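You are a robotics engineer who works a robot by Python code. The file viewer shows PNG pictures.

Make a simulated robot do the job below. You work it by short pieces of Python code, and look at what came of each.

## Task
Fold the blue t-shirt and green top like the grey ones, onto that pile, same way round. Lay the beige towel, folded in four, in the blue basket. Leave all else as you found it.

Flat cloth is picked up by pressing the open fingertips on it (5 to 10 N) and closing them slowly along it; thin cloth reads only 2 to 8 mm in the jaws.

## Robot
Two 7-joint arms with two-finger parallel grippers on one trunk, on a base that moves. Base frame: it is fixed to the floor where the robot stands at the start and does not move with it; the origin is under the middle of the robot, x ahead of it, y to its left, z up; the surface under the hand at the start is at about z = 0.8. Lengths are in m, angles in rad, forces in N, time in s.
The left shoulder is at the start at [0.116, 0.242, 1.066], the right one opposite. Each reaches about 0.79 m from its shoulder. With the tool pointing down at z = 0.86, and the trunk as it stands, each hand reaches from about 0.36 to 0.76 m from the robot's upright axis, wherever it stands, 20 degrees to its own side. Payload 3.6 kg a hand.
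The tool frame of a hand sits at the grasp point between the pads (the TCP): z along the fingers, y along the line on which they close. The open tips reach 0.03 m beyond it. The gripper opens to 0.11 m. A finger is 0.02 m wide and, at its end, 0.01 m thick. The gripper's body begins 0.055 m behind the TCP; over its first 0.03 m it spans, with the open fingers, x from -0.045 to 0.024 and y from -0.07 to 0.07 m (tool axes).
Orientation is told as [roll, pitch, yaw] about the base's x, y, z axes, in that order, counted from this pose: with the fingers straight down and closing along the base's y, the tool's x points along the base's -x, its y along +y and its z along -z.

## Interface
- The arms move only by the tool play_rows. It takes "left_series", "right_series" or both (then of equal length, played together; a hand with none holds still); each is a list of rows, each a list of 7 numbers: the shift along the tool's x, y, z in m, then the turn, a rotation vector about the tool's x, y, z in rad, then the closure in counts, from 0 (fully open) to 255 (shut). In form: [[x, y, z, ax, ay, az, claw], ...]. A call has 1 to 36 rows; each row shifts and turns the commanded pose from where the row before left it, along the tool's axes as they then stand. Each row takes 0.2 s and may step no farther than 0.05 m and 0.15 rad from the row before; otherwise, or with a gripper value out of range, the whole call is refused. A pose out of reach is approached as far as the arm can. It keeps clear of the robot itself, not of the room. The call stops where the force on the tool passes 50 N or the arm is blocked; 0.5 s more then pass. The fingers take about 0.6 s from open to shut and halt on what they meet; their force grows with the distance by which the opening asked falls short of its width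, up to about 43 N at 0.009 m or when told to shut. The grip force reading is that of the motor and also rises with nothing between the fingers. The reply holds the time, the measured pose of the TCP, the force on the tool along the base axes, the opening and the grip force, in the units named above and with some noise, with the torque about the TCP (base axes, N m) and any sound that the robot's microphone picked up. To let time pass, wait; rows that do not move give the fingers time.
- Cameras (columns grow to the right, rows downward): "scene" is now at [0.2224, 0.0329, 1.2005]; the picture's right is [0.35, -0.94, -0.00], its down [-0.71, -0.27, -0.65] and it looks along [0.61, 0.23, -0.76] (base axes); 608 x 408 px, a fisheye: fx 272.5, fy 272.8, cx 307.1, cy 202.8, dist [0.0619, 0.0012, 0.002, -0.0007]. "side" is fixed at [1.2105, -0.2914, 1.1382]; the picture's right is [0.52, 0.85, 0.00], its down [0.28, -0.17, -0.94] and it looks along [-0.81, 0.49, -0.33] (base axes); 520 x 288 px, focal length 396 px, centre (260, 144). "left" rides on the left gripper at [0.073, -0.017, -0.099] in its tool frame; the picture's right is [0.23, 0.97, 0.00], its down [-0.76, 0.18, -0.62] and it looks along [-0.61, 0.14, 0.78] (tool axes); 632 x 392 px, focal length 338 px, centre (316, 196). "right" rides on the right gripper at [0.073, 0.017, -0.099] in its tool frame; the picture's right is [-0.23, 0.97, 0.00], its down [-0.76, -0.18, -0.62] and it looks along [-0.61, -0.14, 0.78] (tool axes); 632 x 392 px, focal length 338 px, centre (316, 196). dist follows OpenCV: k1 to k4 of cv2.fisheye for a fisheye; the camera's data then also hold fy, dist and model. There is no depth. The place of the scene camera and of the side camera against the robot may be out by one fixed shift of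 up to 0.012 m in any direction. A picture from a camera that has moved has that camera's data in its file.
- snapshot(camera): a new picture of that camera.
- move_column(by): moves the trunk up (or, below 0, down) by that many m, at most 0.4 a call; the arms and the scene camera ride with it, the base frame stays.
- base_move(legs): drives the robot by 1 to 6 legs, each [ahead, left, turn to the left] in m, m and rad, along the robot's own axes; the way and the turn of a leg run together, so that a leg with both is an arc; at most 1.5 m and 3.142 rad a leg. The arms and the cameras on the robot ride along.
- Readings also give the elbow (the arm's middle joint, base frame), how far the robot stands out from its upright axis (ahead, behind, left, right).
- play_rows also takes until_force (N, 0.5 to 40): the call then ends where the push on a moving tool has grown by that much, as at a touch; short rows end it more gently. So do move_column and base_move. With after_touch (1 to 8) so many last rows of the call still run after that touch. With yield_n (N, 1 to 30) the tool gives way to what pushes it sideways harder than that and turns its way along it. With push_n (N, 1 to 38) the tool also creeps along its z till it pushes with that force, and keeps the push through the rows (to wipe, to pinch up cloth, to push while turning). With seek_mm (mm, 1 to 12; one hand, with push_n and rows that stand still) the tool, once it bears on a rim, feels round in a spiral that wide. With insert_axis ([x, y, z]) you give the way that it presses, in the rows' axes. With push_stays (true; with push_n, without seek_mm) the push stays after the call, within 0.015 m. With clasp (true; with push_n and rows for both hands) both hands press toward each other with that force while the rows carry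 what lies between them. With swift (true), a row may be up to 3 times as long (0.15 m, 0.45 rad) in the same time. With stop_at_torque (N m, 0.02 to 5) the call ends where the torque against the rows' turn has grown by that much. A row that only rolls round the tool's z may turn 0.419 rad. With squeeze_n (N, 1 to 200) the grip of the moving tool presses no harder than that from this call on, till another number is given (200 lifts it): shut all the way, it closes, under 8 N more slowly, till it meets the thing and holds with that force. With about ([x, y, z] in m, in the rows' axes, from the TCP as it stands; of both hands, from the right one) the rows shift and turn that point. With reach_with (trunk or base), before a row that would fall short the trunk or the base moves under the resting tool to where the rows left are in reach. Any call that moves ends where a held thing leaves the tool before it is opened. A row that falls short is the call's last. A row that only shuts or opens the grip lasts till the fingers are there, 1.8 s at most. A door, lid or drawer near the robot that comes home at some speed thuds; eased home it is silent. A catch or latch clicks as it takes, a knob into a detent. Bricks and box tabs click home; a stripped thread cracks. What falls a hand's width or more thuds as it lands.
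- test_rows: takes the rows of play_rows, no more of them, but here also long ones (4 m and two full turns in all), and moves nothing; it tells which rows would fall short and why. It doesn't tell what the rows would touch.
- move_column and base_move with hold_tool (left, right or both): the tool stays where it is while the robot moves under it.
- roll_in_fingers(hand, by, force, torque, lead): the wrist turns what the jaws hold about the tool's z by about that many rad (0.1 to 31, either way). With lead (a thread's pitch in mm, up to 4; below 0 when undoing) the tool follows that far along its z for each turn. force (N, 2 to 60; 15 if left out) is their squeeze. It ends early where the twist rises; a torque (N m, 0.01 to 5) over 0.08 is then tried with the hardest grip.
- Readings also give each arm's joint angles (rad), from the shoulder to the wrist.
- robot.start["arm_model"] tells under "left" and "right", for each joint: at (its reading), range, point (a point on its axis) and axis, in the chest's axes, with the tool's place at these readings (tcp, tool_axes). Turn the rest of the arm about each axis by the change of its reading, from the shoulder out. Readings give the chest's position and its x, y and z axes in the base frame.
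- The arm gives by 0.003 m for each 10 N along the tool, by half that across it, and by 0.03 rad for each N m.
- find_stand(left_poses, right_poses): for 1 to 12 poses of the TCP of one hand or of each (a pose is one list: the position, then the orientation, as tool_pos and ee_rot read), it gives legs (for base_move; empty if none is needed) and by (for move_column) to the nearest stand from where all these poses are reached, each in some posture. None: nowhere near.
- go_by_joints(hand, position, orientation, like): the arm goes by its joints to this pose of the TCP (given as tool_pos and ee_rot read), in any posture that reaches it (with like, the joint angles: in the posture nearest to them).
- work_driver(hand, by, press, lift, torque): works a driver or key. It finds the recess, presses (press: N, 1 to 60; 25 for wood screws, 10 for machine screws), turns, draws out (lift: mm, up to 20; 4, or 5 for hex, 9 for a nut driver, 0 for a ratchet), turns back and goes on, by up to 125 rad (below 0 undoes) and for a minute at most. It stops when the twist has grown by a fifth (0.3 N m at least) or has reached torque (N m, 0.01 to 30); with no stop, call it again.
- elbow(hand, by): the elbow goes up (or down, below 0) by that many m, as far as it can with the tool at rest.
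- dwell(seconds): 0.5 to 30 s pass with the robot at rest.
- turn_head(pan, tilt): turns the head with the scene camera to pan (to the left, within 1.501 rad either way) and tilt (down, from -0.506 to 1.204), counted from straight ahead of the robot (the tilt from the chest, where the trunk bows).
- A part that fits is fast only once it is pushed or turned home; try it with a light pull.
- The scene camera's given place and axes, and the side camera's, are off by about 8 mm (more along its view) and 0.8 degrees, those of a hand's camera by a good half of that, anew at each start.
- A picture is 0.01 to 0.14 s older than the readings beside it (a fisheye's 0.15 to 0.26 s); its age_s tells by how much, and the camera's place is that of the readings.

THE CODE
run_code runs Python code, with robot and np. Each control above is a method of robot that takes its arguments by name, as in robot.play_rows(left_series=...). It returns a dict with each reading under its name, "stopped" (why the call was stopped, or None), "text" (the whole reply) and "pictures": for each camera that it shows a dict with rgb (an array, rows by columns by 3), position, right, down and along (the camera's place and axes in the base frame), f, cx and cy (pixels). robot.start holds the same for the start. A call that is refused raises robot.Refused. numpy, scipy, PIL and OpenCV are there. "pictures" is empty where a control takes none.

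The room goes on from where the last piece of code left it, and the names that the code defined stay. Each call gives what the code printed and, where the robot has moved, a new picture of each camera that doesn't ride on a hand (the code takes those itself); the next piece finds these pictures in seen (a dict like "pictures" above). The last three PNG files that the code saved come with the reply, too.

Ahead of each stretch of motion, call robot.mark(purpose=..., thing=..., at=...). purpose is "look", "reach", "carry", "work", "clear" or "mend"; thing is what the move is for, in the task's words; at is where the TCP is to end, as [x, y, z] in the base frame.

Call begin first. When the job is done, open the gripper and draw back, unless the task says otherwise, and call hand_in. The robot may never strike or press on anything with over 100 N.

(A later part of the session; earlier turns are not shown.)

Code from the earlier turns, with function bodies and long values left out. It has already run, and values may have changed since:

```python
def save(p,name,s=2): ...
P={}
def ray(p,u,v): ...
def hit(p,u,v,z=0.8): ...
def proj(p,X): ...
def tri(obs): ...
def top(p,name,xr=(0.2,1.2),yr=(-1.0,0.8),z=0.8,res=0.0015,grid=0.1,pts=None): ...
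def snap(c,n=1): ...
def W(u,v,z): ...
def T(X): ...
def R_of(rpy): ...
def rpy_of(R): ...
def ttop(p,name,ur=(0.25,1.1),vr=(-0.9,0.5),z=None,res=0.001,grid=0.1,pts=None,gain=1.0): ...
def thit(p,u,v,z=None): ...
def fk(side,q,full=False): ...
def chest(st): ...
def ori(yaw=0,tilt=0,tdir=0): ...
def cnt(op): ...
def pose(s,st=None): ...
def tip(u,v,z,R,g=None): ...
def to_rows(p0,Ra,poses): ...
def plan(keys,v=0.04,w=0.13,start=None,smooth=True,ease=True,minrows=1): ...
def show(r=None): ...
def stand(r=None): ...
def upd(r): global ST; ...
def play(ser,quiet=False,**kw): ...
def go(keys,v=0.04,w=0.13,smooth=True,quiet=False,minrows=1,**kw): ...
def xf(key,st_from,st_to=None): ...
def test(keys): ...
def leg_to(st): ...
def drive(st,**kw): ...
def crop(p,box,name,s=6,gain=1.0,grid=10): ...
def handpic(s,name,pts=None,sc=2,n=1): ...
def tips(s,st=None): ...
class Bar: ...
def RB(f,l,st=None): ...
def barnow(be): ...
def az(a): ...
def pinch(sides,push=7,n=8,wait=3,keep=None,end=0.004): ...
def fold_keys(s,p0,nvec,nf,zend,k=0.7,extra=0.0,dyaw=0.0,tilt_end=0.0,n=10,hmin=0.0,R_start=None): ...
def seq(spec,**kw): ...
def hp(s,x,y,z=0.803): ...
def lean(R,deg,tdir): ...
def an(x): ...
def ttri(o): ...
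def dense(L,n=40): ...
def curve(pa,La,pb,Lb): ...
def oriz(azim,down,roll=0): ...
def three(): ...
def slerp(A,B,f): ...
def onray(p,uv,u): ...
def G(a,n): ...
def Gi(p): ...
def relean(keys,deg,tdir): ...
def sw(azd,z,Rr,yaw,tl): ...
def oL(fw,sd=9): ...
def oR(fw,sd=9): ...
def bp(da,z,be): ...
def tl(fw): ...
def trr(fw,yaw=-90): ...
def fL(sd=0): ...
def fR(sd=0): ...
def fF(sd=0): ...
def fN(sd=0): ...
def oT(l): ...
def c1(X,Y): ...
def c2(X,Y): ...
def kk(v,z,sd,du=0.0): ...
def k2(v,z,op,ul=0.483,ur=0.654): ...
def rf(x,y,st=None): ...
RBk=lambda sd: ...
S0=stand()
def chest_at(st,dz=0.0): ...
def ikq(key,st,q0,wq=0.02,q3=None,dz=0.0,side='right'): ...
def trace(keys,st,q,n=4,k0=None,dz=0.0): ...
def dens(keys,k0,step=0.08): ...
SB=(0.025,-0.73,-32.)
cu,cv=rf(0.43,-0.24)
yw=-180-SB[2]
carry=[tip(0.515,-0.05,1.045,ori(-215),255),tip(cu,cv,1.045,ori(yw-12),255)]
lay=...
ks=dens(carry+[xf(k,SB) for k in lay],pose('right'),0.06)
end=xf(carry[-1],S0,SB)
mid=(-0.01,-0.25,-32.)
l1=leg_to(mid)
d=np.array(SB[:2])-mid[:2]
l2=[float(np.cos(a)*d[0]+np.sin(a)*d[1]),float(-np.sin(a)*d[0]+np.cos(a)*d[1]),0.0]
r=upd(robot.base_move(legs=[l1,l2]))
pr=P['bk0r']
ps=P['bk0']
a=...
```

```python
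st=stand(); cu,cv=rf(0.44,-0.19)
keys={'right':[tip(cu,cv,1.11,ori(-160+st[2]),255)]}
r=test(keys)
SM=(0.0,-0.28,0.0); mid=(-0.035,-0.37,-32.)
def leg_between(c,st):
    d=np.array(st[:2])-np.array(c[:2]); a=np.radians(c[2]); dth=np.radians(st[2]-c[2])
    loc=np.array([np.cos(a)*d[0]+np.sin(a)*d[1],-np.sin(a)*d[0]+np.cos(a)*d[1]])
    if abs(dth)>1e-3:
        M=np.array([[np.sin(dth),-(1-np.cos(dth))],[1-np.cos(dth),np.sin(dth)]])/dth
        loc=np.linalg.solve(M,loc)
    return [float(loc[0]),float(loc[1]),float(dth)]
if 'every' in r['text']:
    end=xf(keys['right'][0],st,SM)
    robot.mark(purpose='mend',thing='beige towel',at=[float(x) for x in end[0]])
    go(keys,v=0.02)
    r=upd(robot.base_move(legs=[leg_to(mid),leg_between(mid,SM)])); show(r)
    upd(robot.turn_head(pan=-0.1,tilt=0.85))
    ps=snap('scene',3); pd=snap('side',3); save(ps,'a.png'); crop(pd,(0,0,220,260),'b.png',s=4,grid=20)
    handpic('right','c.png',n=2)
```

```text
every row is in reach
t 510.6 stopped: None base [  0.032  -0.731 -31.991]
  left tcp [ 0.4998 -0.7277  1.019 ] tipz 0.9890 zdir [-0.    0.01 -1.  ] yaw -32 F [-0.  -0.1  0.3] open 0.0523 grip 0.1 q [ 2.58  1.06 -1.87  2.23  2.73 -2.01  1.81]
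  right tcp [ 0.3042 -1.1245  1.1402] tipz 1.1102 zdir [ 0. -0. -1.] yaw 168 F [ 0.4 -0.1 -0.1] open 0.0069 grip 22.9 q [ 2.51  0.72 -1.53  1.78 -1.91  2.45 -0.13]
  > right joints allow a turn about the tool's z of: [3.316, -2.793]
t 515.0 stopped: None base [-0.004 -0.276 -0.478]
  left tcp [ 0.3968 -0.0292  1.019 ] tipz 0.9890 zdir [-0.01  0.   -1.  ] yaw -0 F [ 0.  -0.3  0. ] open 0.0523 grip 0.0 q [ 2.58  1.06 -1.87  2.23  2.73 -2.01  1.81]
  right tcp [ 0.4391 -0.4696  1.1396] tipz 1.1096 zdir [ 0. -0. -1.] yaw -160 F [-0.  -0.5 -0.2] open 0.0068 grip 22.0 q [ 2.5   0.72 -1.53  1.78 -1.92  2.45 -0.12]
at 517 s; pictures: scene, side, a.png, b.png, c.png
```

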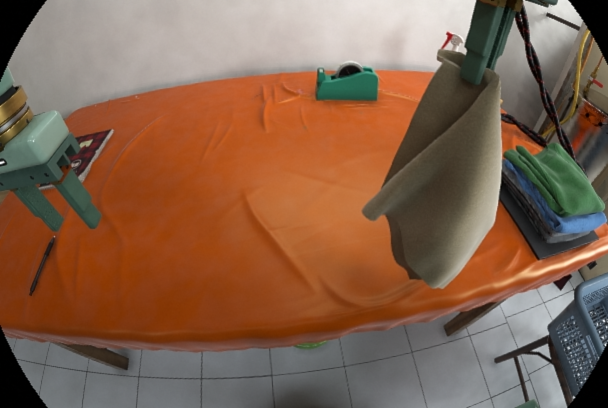

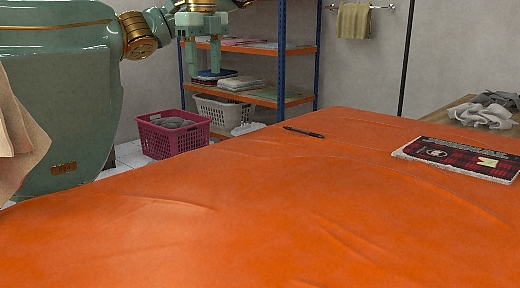

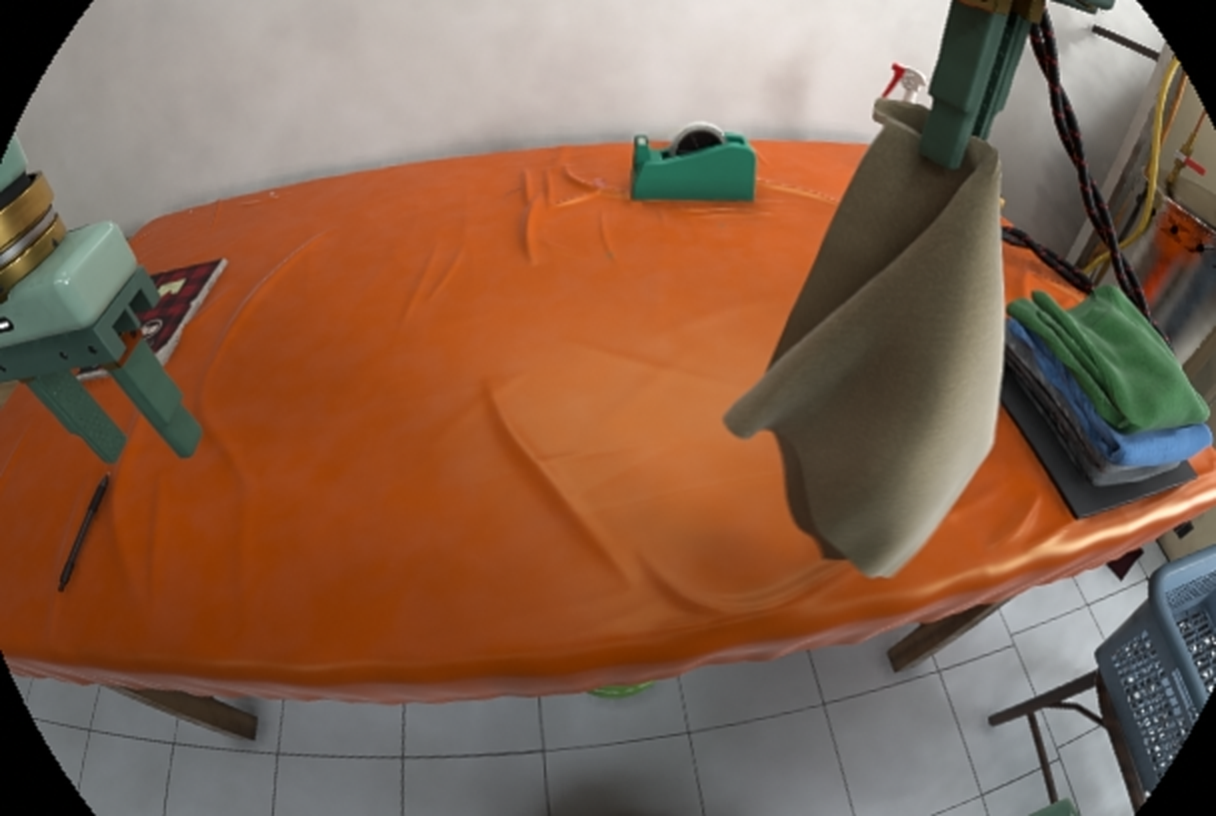

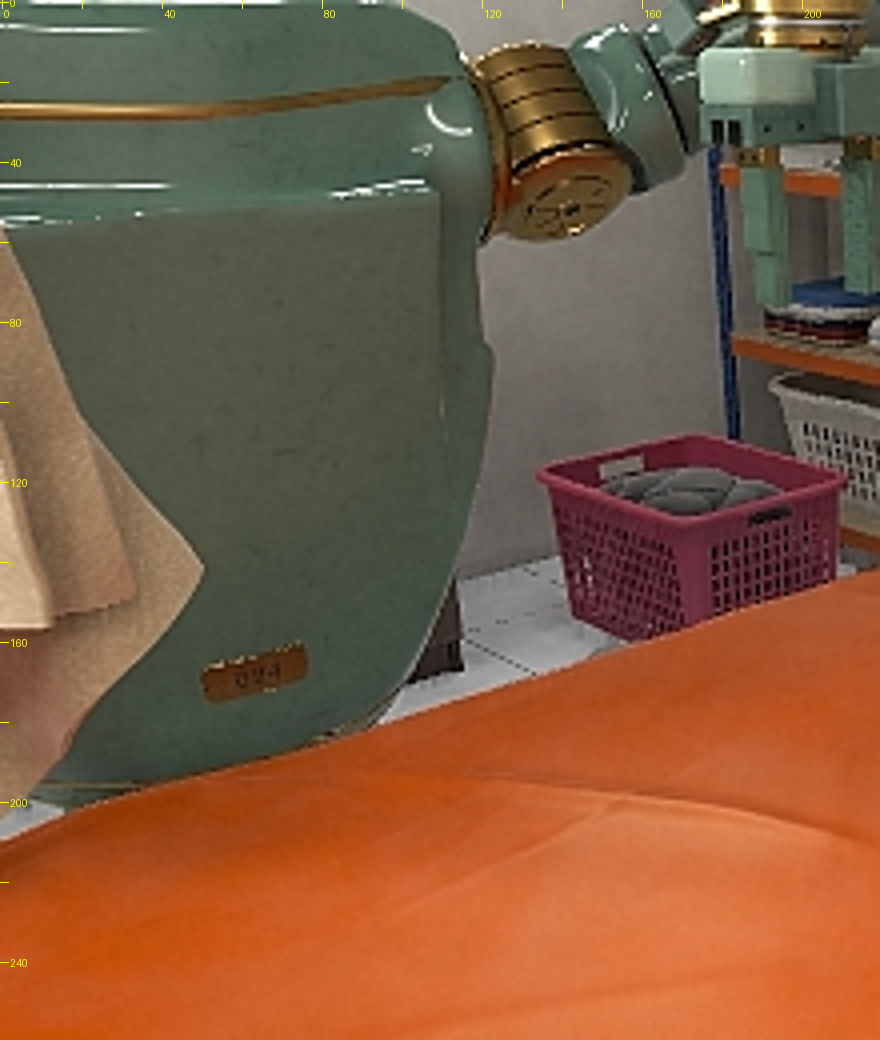

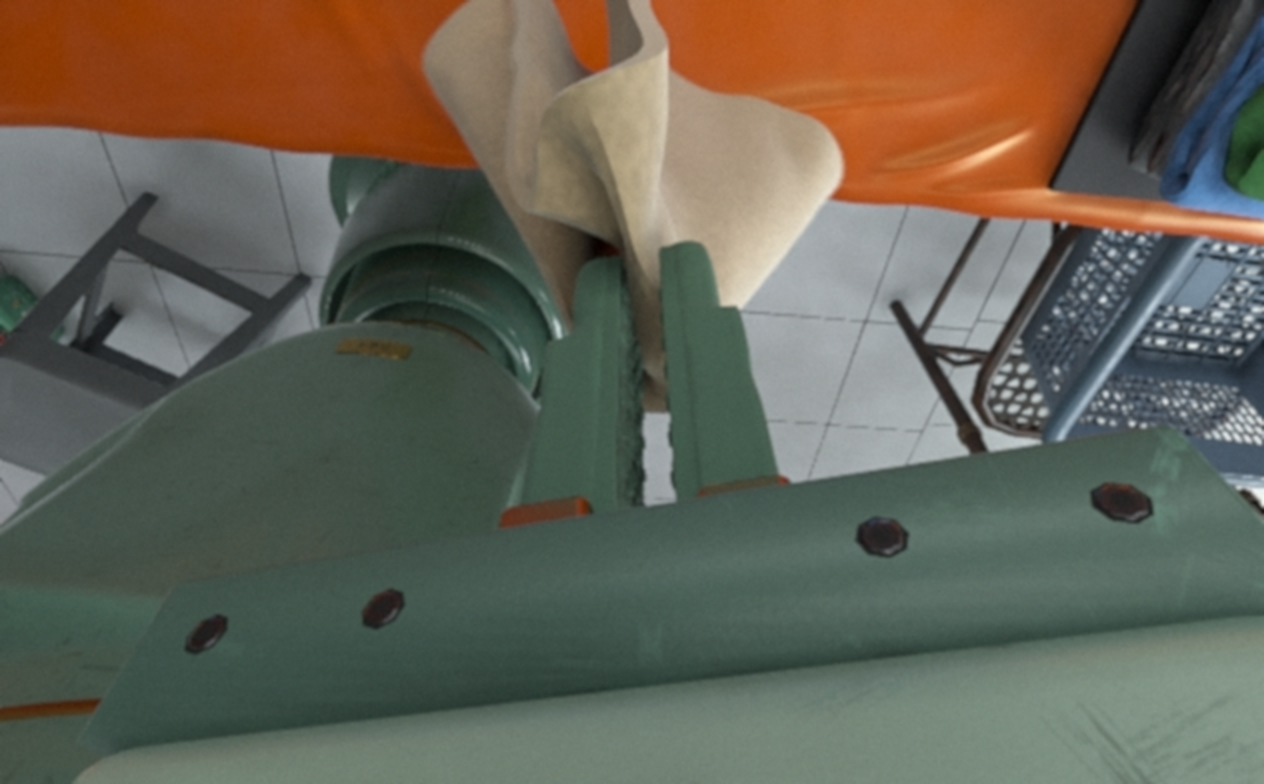

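```python
pr=P['right']; ps=snap('scene',2); pd=snap('side',2)
print('B',ttri([(ps,724/2,418/2),(pd,205/4-.5,568/4-.5),(pr,424/2,62/2)]))
print('B2',ttri([(ps,735/2,432/2),(pd,205/4-.5,568/4-.5)]))
print('edge up',ttri([(ps,880/2,275/2),(pr,505/2,205/2)]))
print('side edge',ttri([(ps,790/2,500/2),(pd,75/4,735/4)]))
print('D?',ttri([(ps,775/2,360/2),(pd,135/4,598/4)]))
crop(ps,(340,30,520,300),'a.png',s=4,gain=1.3,grid=10)
handpic('left','b.png',n=1)
```

```text
B (array([ 0.4388, -0.3816,  0.9336]), array([0.0014, 0.0014, 0.0017]))
B2 (array([ 0.4316, -0.3832,  0.9309]), array([0.0042, 0.0042]))
edge up (array([ 0.428 , -0.4375,  1.054 ]), array([0.006, 0.006]))
side edge (array([ 0.4129, -0.4344,  0.8667]), array([0.0023, 0.0023]))
D? (array([ 0.4829, -0.4236,  0.941 ]), array([0.005, 0.005]))
at 520 s; pictures: a.png, b.png
```

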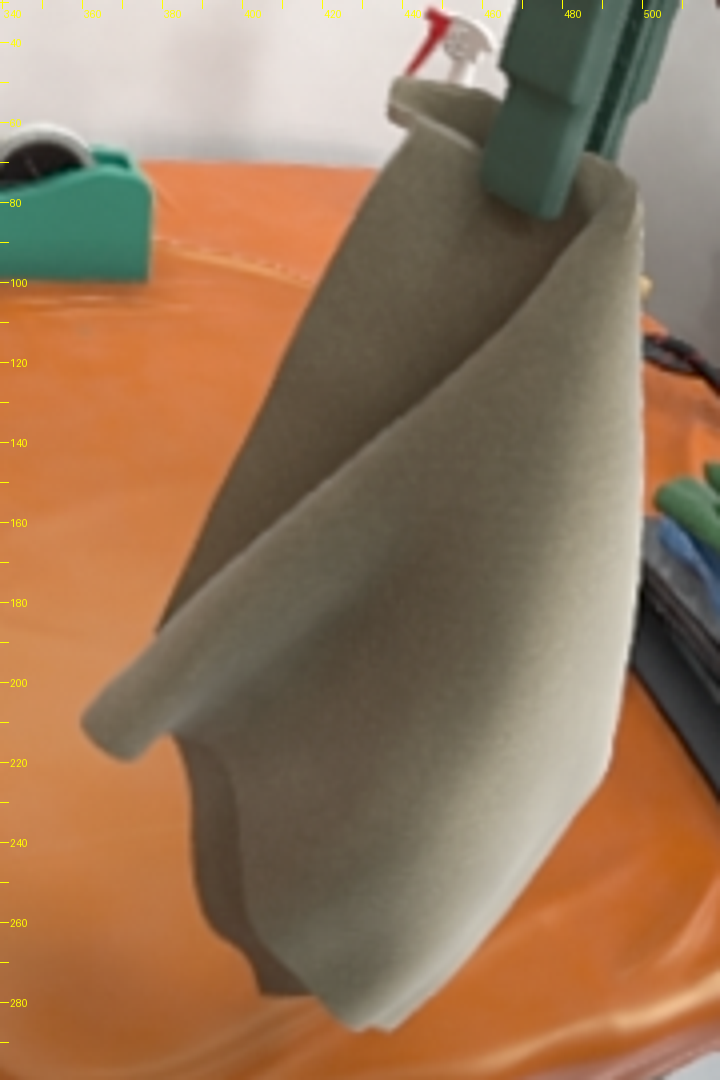

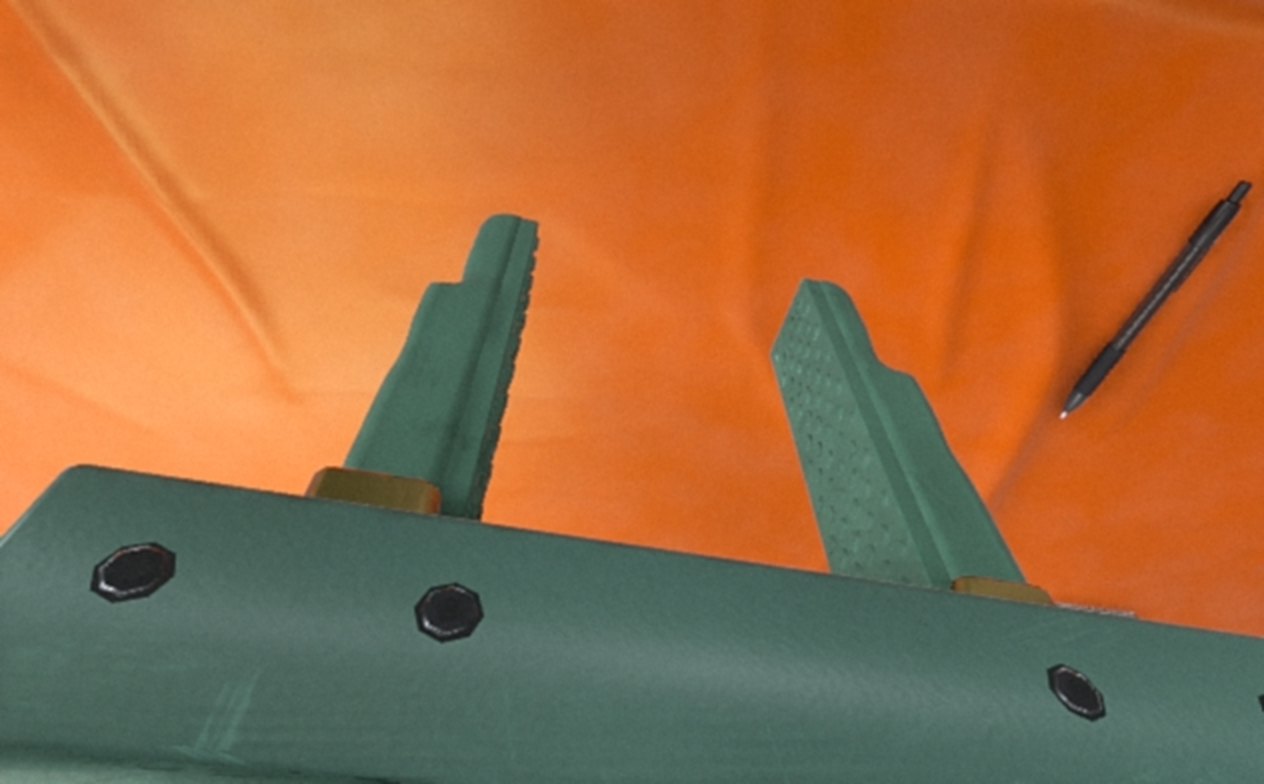

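```python
RLg=lean(ori(-108),58,-108); dL=T(RLg[:,2])
Gp=np.array([0.426,-0.413,0.942])
pre=Gp-0.065*dL
keys={'left':[tip(0.44,-0.20,1.0,lean(ori(-60),30,-100),cnt(0.06)),tip(*pre,RLg,cnt(0.06))]}
# test whole sequence
RLv=ori(-90); RRv=ori(-270)
after={'left':[tip(*Gp,RLg,cnt(0.06)),tip(0.48,-0.30,0.985,lean(ori(-100),35,-100),255),tip(0.56,-0.185,1.045,RLv,255),tip(0.64,-0.185,1.0,RLv,255),tip(0.41,-0.185,0.81,RLv,255)]}
cur=(*pose('right'),255)
r=test({'left':keys['left']+after['left'],'right':[cur,cur,cur,tip(0.49,-0.44,1.085,ori(-215),255),tip(0.56,-0.40,1.045,RRv,255),tip(0.64,-0.40,1.0,RRv,255),tip(0.41,-0.40,0.81,RRv,255)]})
if 'every' in r['text']:
    robot.mark(purpose='mend',thing='beige towel',at=[float(x) for x in tip(*Gp,RLg)[0]])
    go(keys,v=0.04,w=0.14)
    handpic('left','a.png',pts=[Gp,(0.436,-0.382,0.933)],n=2)
    ps=snap('scene',2); save(ps,'b.png')
```

```text
every row is in reach
t 525.5 stopped: None base [-0.004 -0.275 -0.478]
  left tcp [ 0.4512 -0.3366  0.9927] tipz 0.9769 zdir [-0.27 -0.81 -0.53] yaw -108 F [ 0.2  0.4 -0.2] open 0.0582 grip 0.1 q [ 1.57  0.44 -1.13  1.83  2.31 -1.26 -0.27]
  right tcp [ 0.4389 -0.4685  1.14  ] tipz 1.1100 zdir [ 0. -0. -1.] yaw -160 F [ 0.   0.2 -0.2] open 0.0068 grip 22.3 q [ 2.51  0.72 -1.53  1.78 -1.92  2.45 -0.12]
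  > left joints allow a turn about the tool's z of: [3.665, -3.84]
at 525 s; pictures: scene, side, a.png, b.png
```

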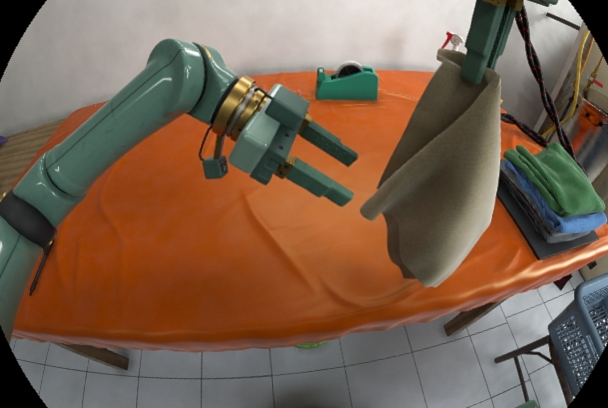

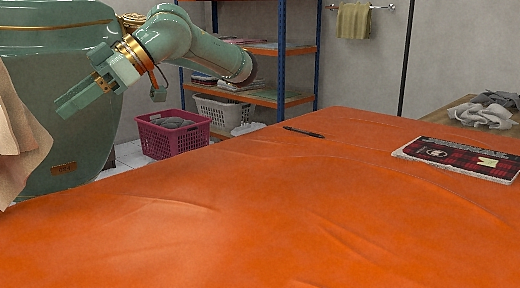

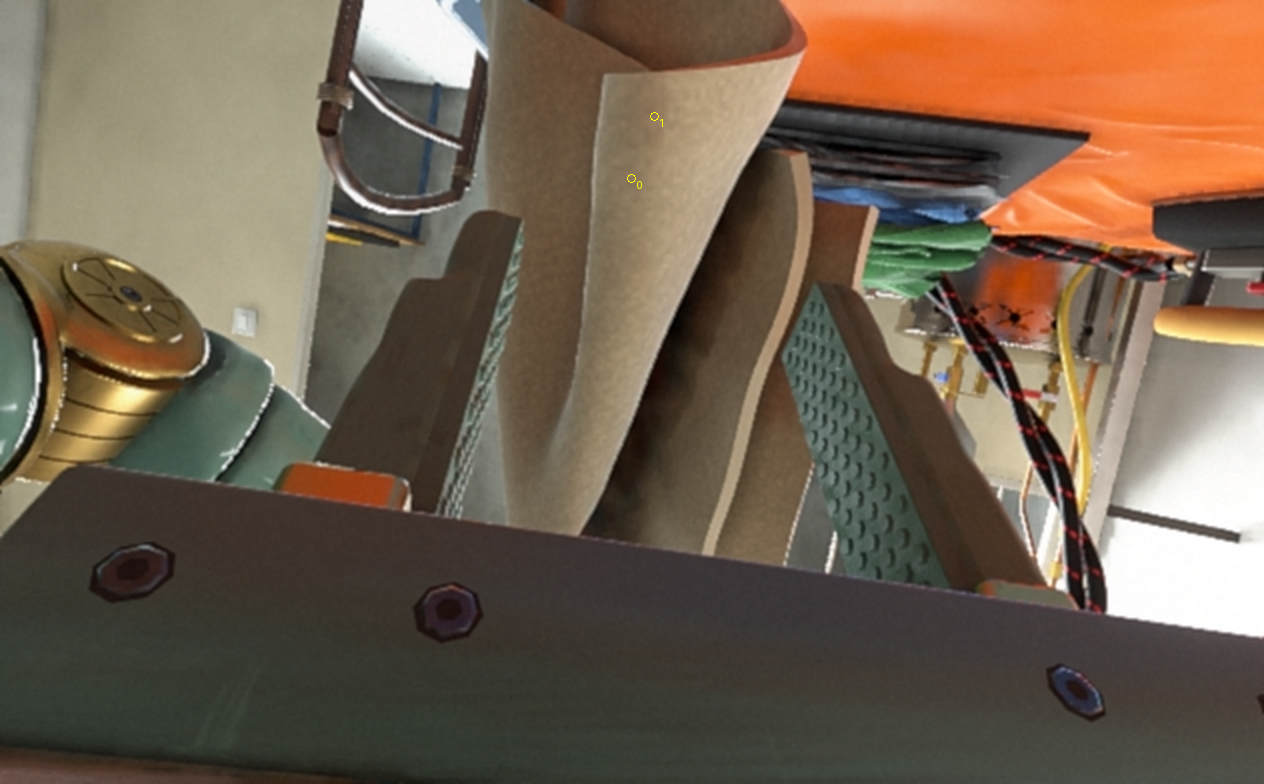

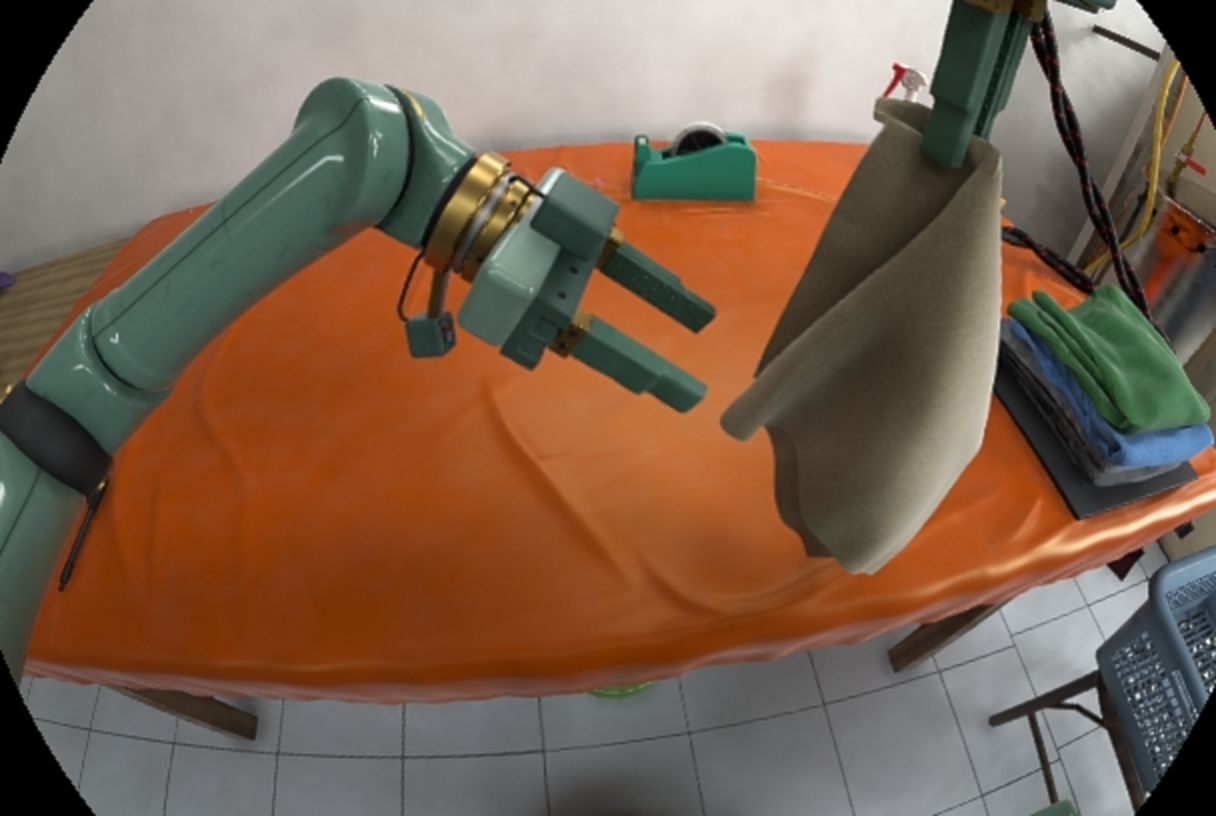

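```python
pl=P['left']; pd=snap('side',2)
a=ttri([(pl,605/2,73/2),(ps,742/2,439/2)]); b=ttri([(pl,805/2,45/2),(ps,721/2,420/2)])
print(a,b)
print('D1',ttri([(pl,800/2,153/2),(pd,33.5,149.5)]))
p,R=pose('left')
for X in (a[0],b[0],ttri([(pl,800/2,153/2),(pd,33.5,149.5)])[0],Gp): print(np.round(R.T@(W(*X)-p),3))
```

```text
(array([ 0.4234, -0.3893,  0.9256]), array([0.0046, 0.0046])) (array([ 0.4655, -0.391 ,  0.906 ]), array([0.0034, 0.0034]))
D1 (array([ 0.4707, -0.4145,  0.9315]), array([0.004, 0.004]))
[ 0.026 -0.01   0.085]
[0.049 0.031 0.086]
[0.016 0.043 0.09 ]
[ 0.001 -0.     0.095]
at 525 s; pictures: none, as the robot has not moved
```

```python
p,R=pose('left')
q=p+R@np.array([0.009,0.002,0.073])
robot.mark(purpose='mend',thing='beige towel',at=[float(x) for x in q])
ks=[(p+(q-p)*t,RLg,cnt(0.06)) for t in (0.2,0.48,0.76,0.94,1.0)]+[(q,RLg,cnt(o)) for o in (0.045,0.03,0.015,0.0)]+[(q,RLg,255)]
seq({'left':ks})
handpic('left','a.png',n=2)
ps=snap('scene',2); crop(ps,(280,30,520,300),'b.png',s=4,gain=1.3,grid=10); print(tips('left'))
```

```text
t 538.2 stopped: None base [-0.004 -0.275 -0.478]
  left tcp [ 0.4346 -0.3921  0.9464] tipz 0.9304 zdir [-0.26 -0.81 -0.53] yaw -108 F [0.2 0.1 0. ] open 0.0083 grip 15.5 q [ 1.5   0.3  -1.22  1.8   2.1  -1.15 -0.24]
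  right tcp [ 0.4389 -0.4686  1.1399] tipz 1.1099 zdir [ 0. -0. -1.] yaw -160 F [-0.   0.3 -0.2] open 0.0068 grip 22.0 q [ 2.51  0.72 -1.53  1.78 -1.92  2.45 -0.12]
  > left joints allow a turn about the tool's z of: [2.967, -4.014]
[ 0.4269 -0.4162  0.9304]
at 538 s; pictures: scene, side, a.png, b.png
```

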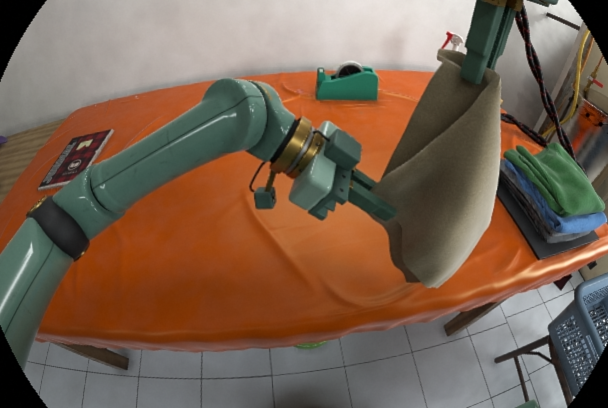

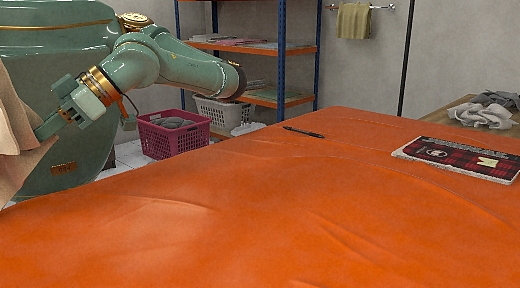

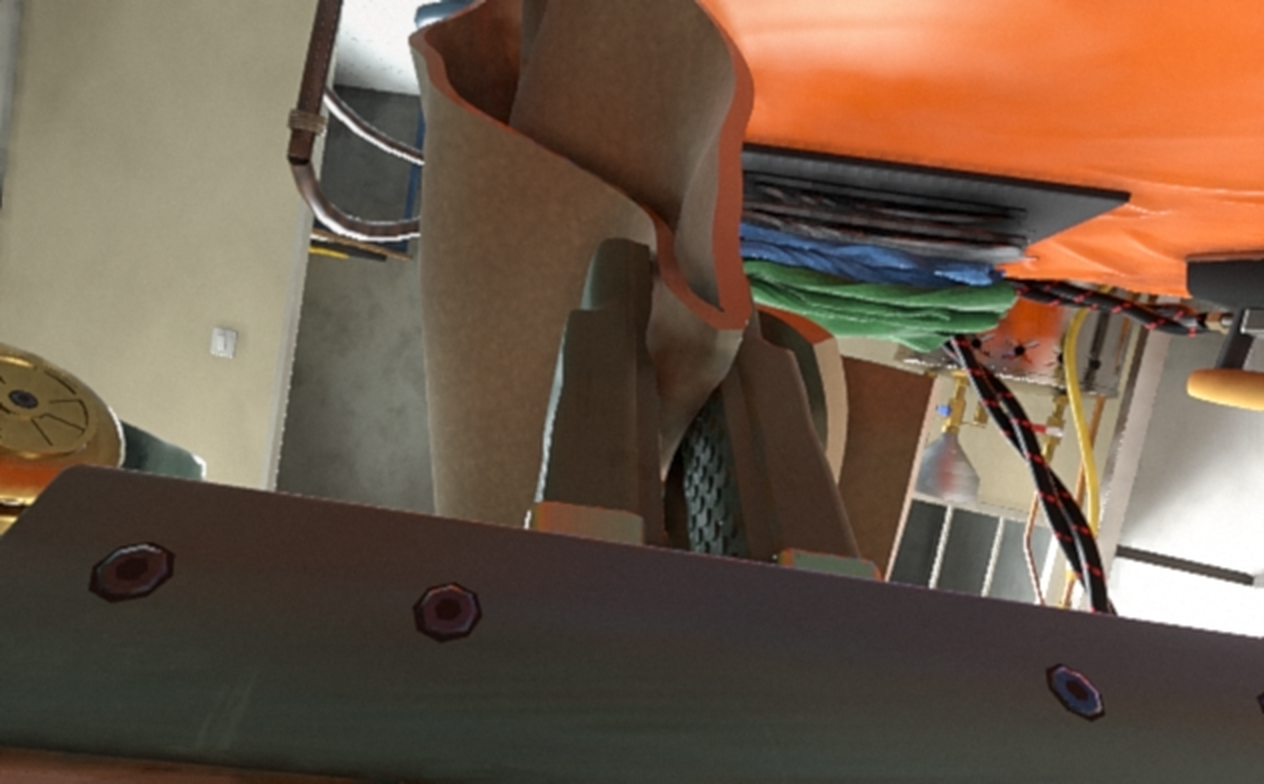

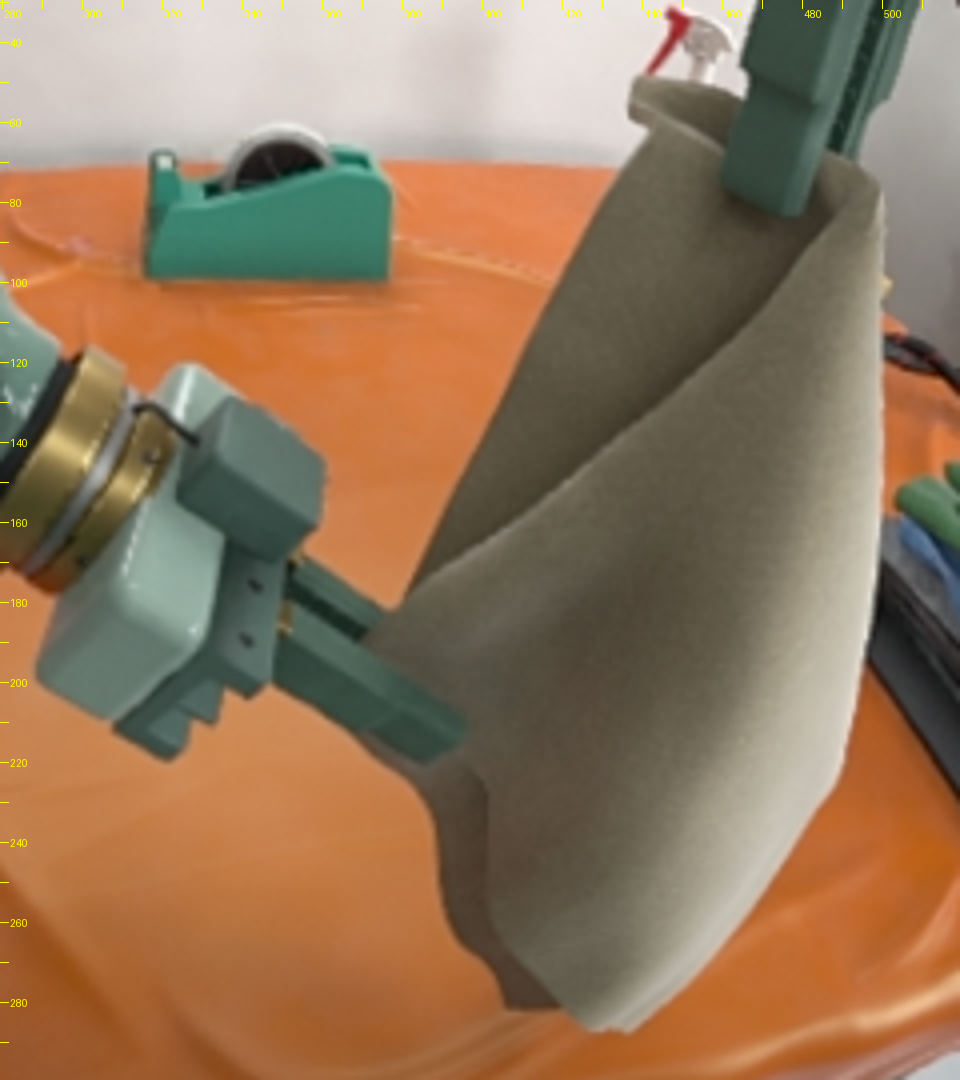

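```python
keys={'left':[tip(0.475,-0.315,0.975,lean(ori(-100),33,-100),255),tip(0.56,-0.195,1.03,RLv,255)],
      'right':[tip(0.49,-0.45,1.09,ori(-213),255),tip(0.56,-0.405,1.045,RRv,255)]}
r=test(keys)
if 'every' in r['text']:
    robot.mark(purpose='mend',thing='beige towel',at=[float(x) for x in keys['left'][-1][0]])
    go(keys,v=0.025,w=0.11)
    ps=snap('scene',2); pd=snap('side',2); save(ps,'a.png'); crop(pd,(0,0,260,260),'b.png',s=4,grid=20)
    handpic('right','c.png',n=1)
```

```text
every row is in reach
t 542.6 stopped: None base [-0.004 -0.275 -0.478]
  left tcp [ 0.5608 -0.1944  1.0593] tipz 1.0293 zdir [-0. -0. -1.] yaw -90 F [ 0.  -0.2 -0.4] open 0.0068 grip 8.5 q [ 2.28  0.33 -1.64  1.34  2.71 -2.15  0.21]
  right tcp [ 0.5601 -0.4051  1.0749] tipz 1.0449 zdir [-0.    0.01 -1.  ] yaw 90 F [-0.  -0.1  0. ] open 0.0068 grip 22.6 q [ 2.17  0.41 -1.41  1.36 -2.27  2.46  1.64]
  > left joints allow a turn about the tool's z of: [3.84, -3.142]
  > right joints allow a turn about the tool's z of: [1.571, -4.712]
at 543 s; pictures: scene, side, a.png, b.png, c.png
```

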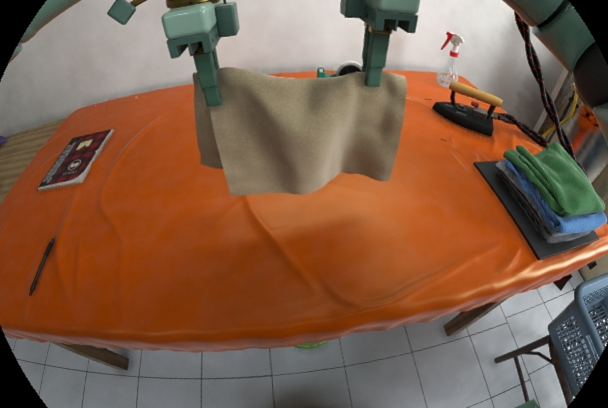

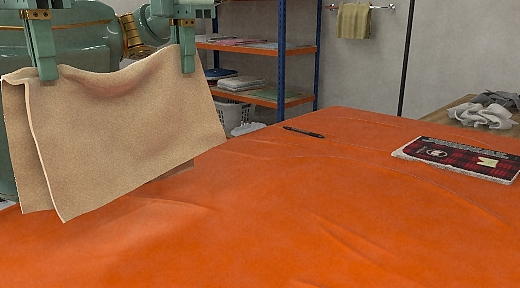

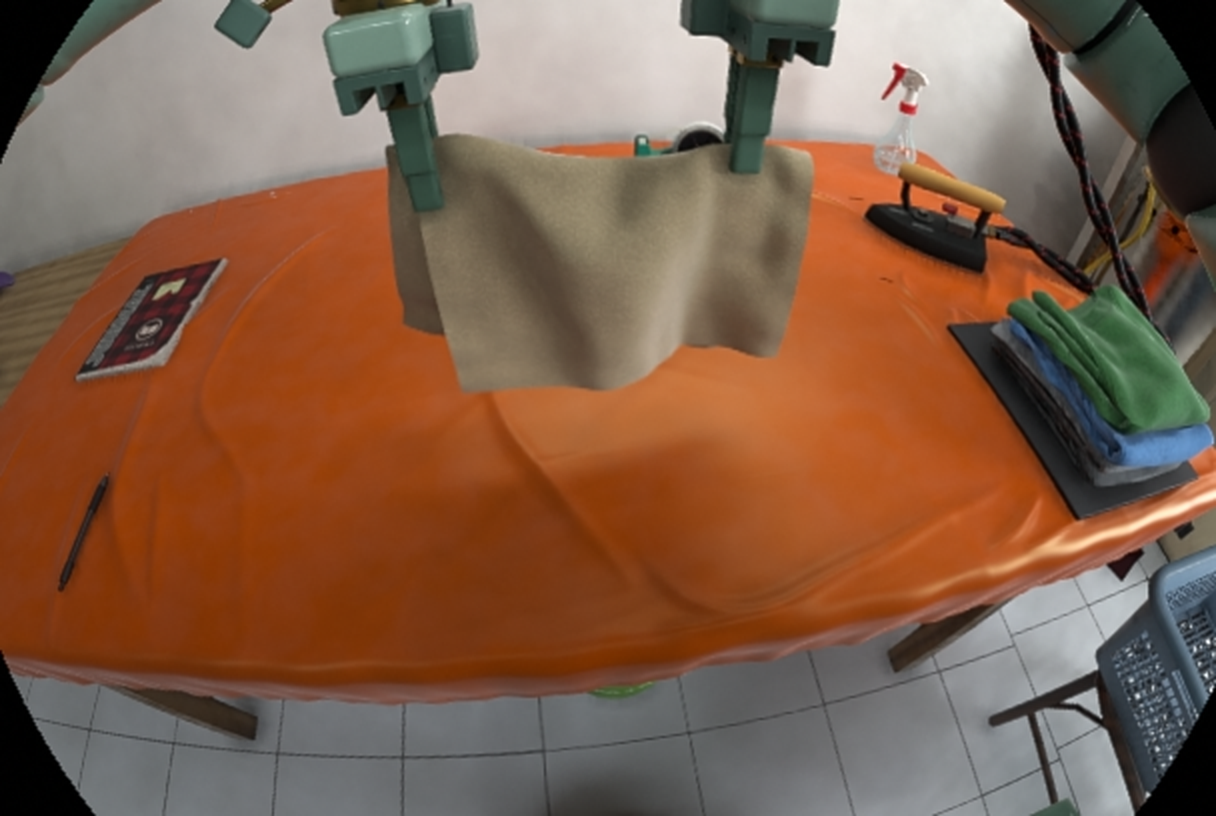

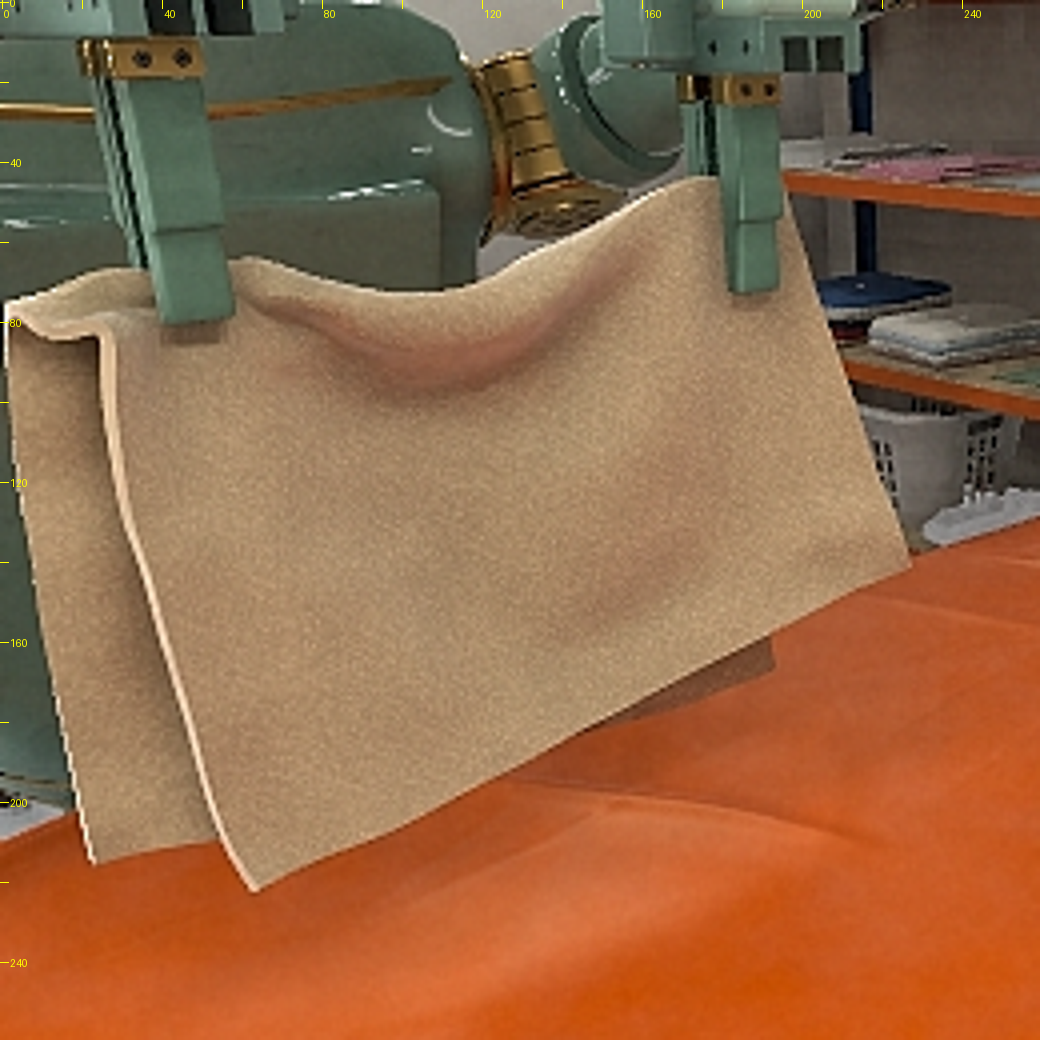

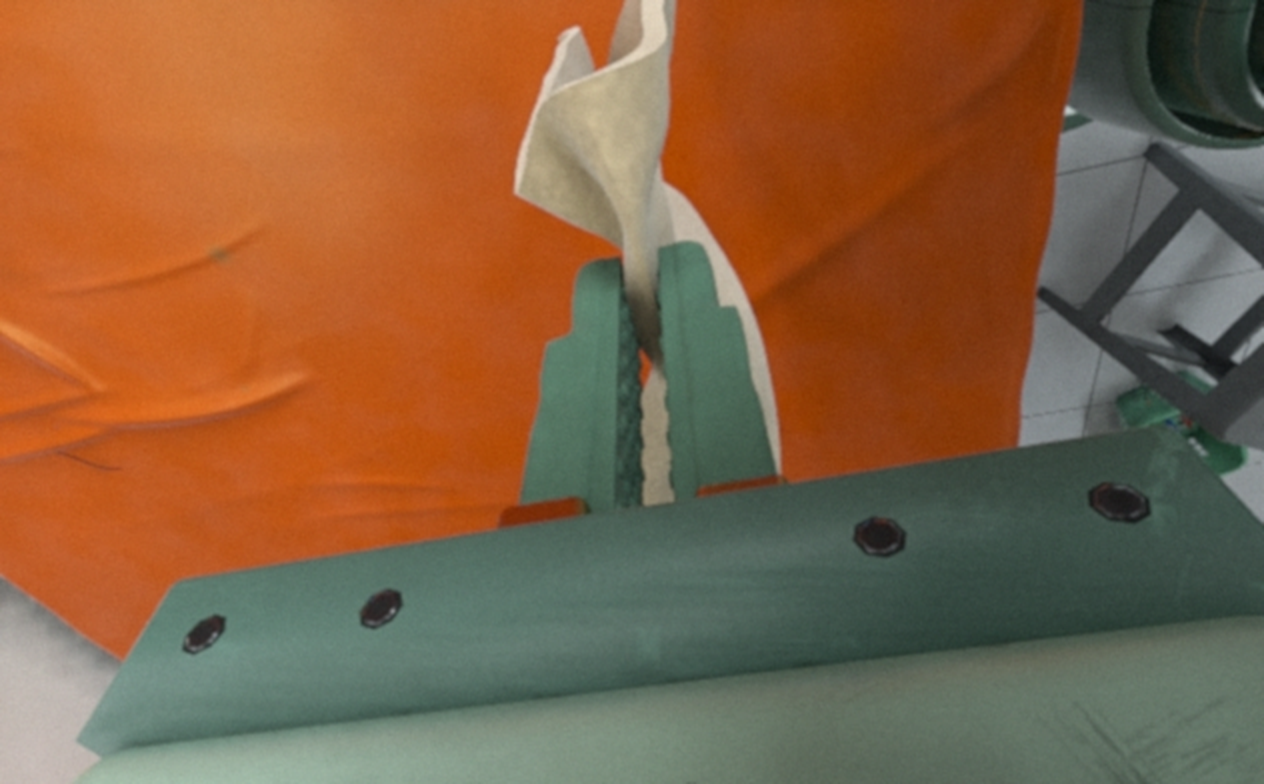

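```python
pr=P['right']; handpic('left','a.png',n=2); pl=P['left']
print('far L',ttri([(ps,405/2,325/2),(pd,910/4-.5,567/4-.5)]))
print('near L',ttri([(ps,462/2,391/2),(pd,775/4-.5,668/4-.5)]))
print('near R',ttri([(ps,778/2,356/2),(pd,93/4-.5,862/4-.5)]))
print('far R',ttri([(pr,572/2,30/2),(pd,255/4-.5,890/4-.5)]))
print('top R',ttri([(ps,812/2,155/2),(pd,8/4-.5,303/4-.5)]))
print('top L',ttri([(ps,387/2,146/2),(pd,783/4-.5,185/4-.5)]))
```

```text
far L (array([ 0.5941, -0.1435,  0.9096]), array([0.0033, 0.0033]))
near L (array([ 0.5525, -0.1893,  0.8635]), array([0.0024, 0.0024]))
near R (array([ 0.551 , -0.4661,  0.8764]), array([0.002, 0.002]))
far R (array([ 0.5802, -0.4258,  0.8607]), array([0.0007, 0.0007]))
top R (array([ 0.5539, -0.4554,  1.0613]), array([0.0007, 0.0007]))
top L (array([ 0.567 , -0.1796,  1.0773]), array([0.0009, 0.0009]))
at 545 s; pictures: a.png
```

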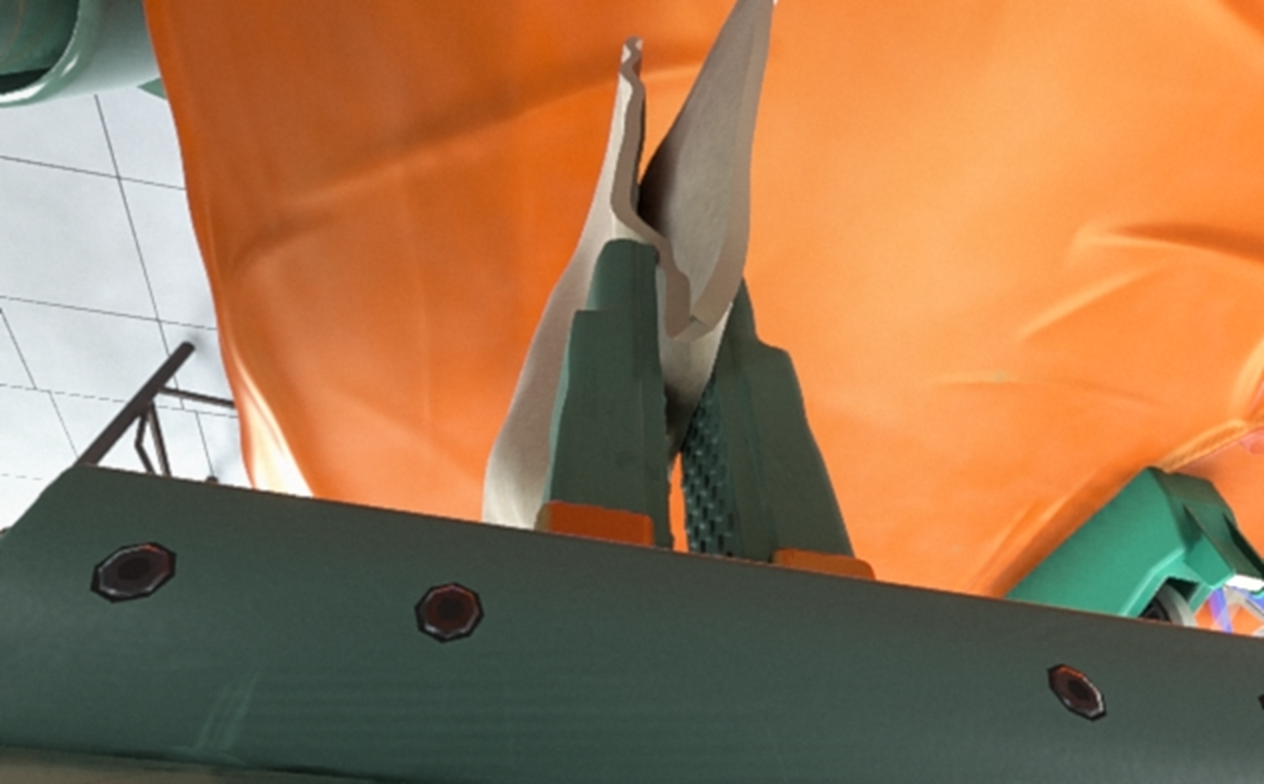

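```python
def k3(u,z,a,g=255,vl=-0.187,vr=-0.408):
    return tip(u,vl,z,lean(RLv,a,0),g),tip(u,vr,z,lean(RRv,a,0),g)
path=[(0.635,1.008,0),(0.612,0.972,2),(0.555,0.935,5),(0.49,0.885,8),(0.445,0.84,11),(0.42,0.812,12)]
K=[k3(*p) for p in path]
keys={'left':[k[0] for k in K],'right':[k[1] for k in K]}
r=test(keys)
if 'every' in r['text']:
    robot.mark(purpose='mend',thing='beige towel',at=[float(x) for x in keys['right'][-1][0]])
    go(keys,v=0.022)
    ps=snap('scene',2); pd=snap('side',2); save(ps,'a.png'); crop(pd,(0,80,260,280),'b.png',s=4,grid=20)
```

```text
every row is in reach
t 549.5 stopped: None base [-0.004 -0.275 -0.478]
  left tcp [ 0.4144 -0.1866  0.8418] tipz 0.8125 zdir [ 0.21 -0.   -0.98] yaw -90 F [ 0.5 -0.2  0.3] open 0.0068 grip 8.5 q [ 1.95  0.53 -1.81  2.29  1.82 -1.7   0.74]
  right tcp [ 0.4141 -0.4087  0.8419] tipz 0.8125 zdir [ 0.21 -0.   -0.98] yaw 90 F [0.4 1.2 0.2] open 0.0068 grip 21.7 q [ 1.56  0.68 -1.41  2.35 -2.69  2.13  2.44]
  > left joints allow a turn about the tool's z of: [3.84, -2.269]
  > right joints allow a turn about the tool's z of: [0.698, -6.283]
at 549 s; pictures: scene, side, a.png, b.png
```

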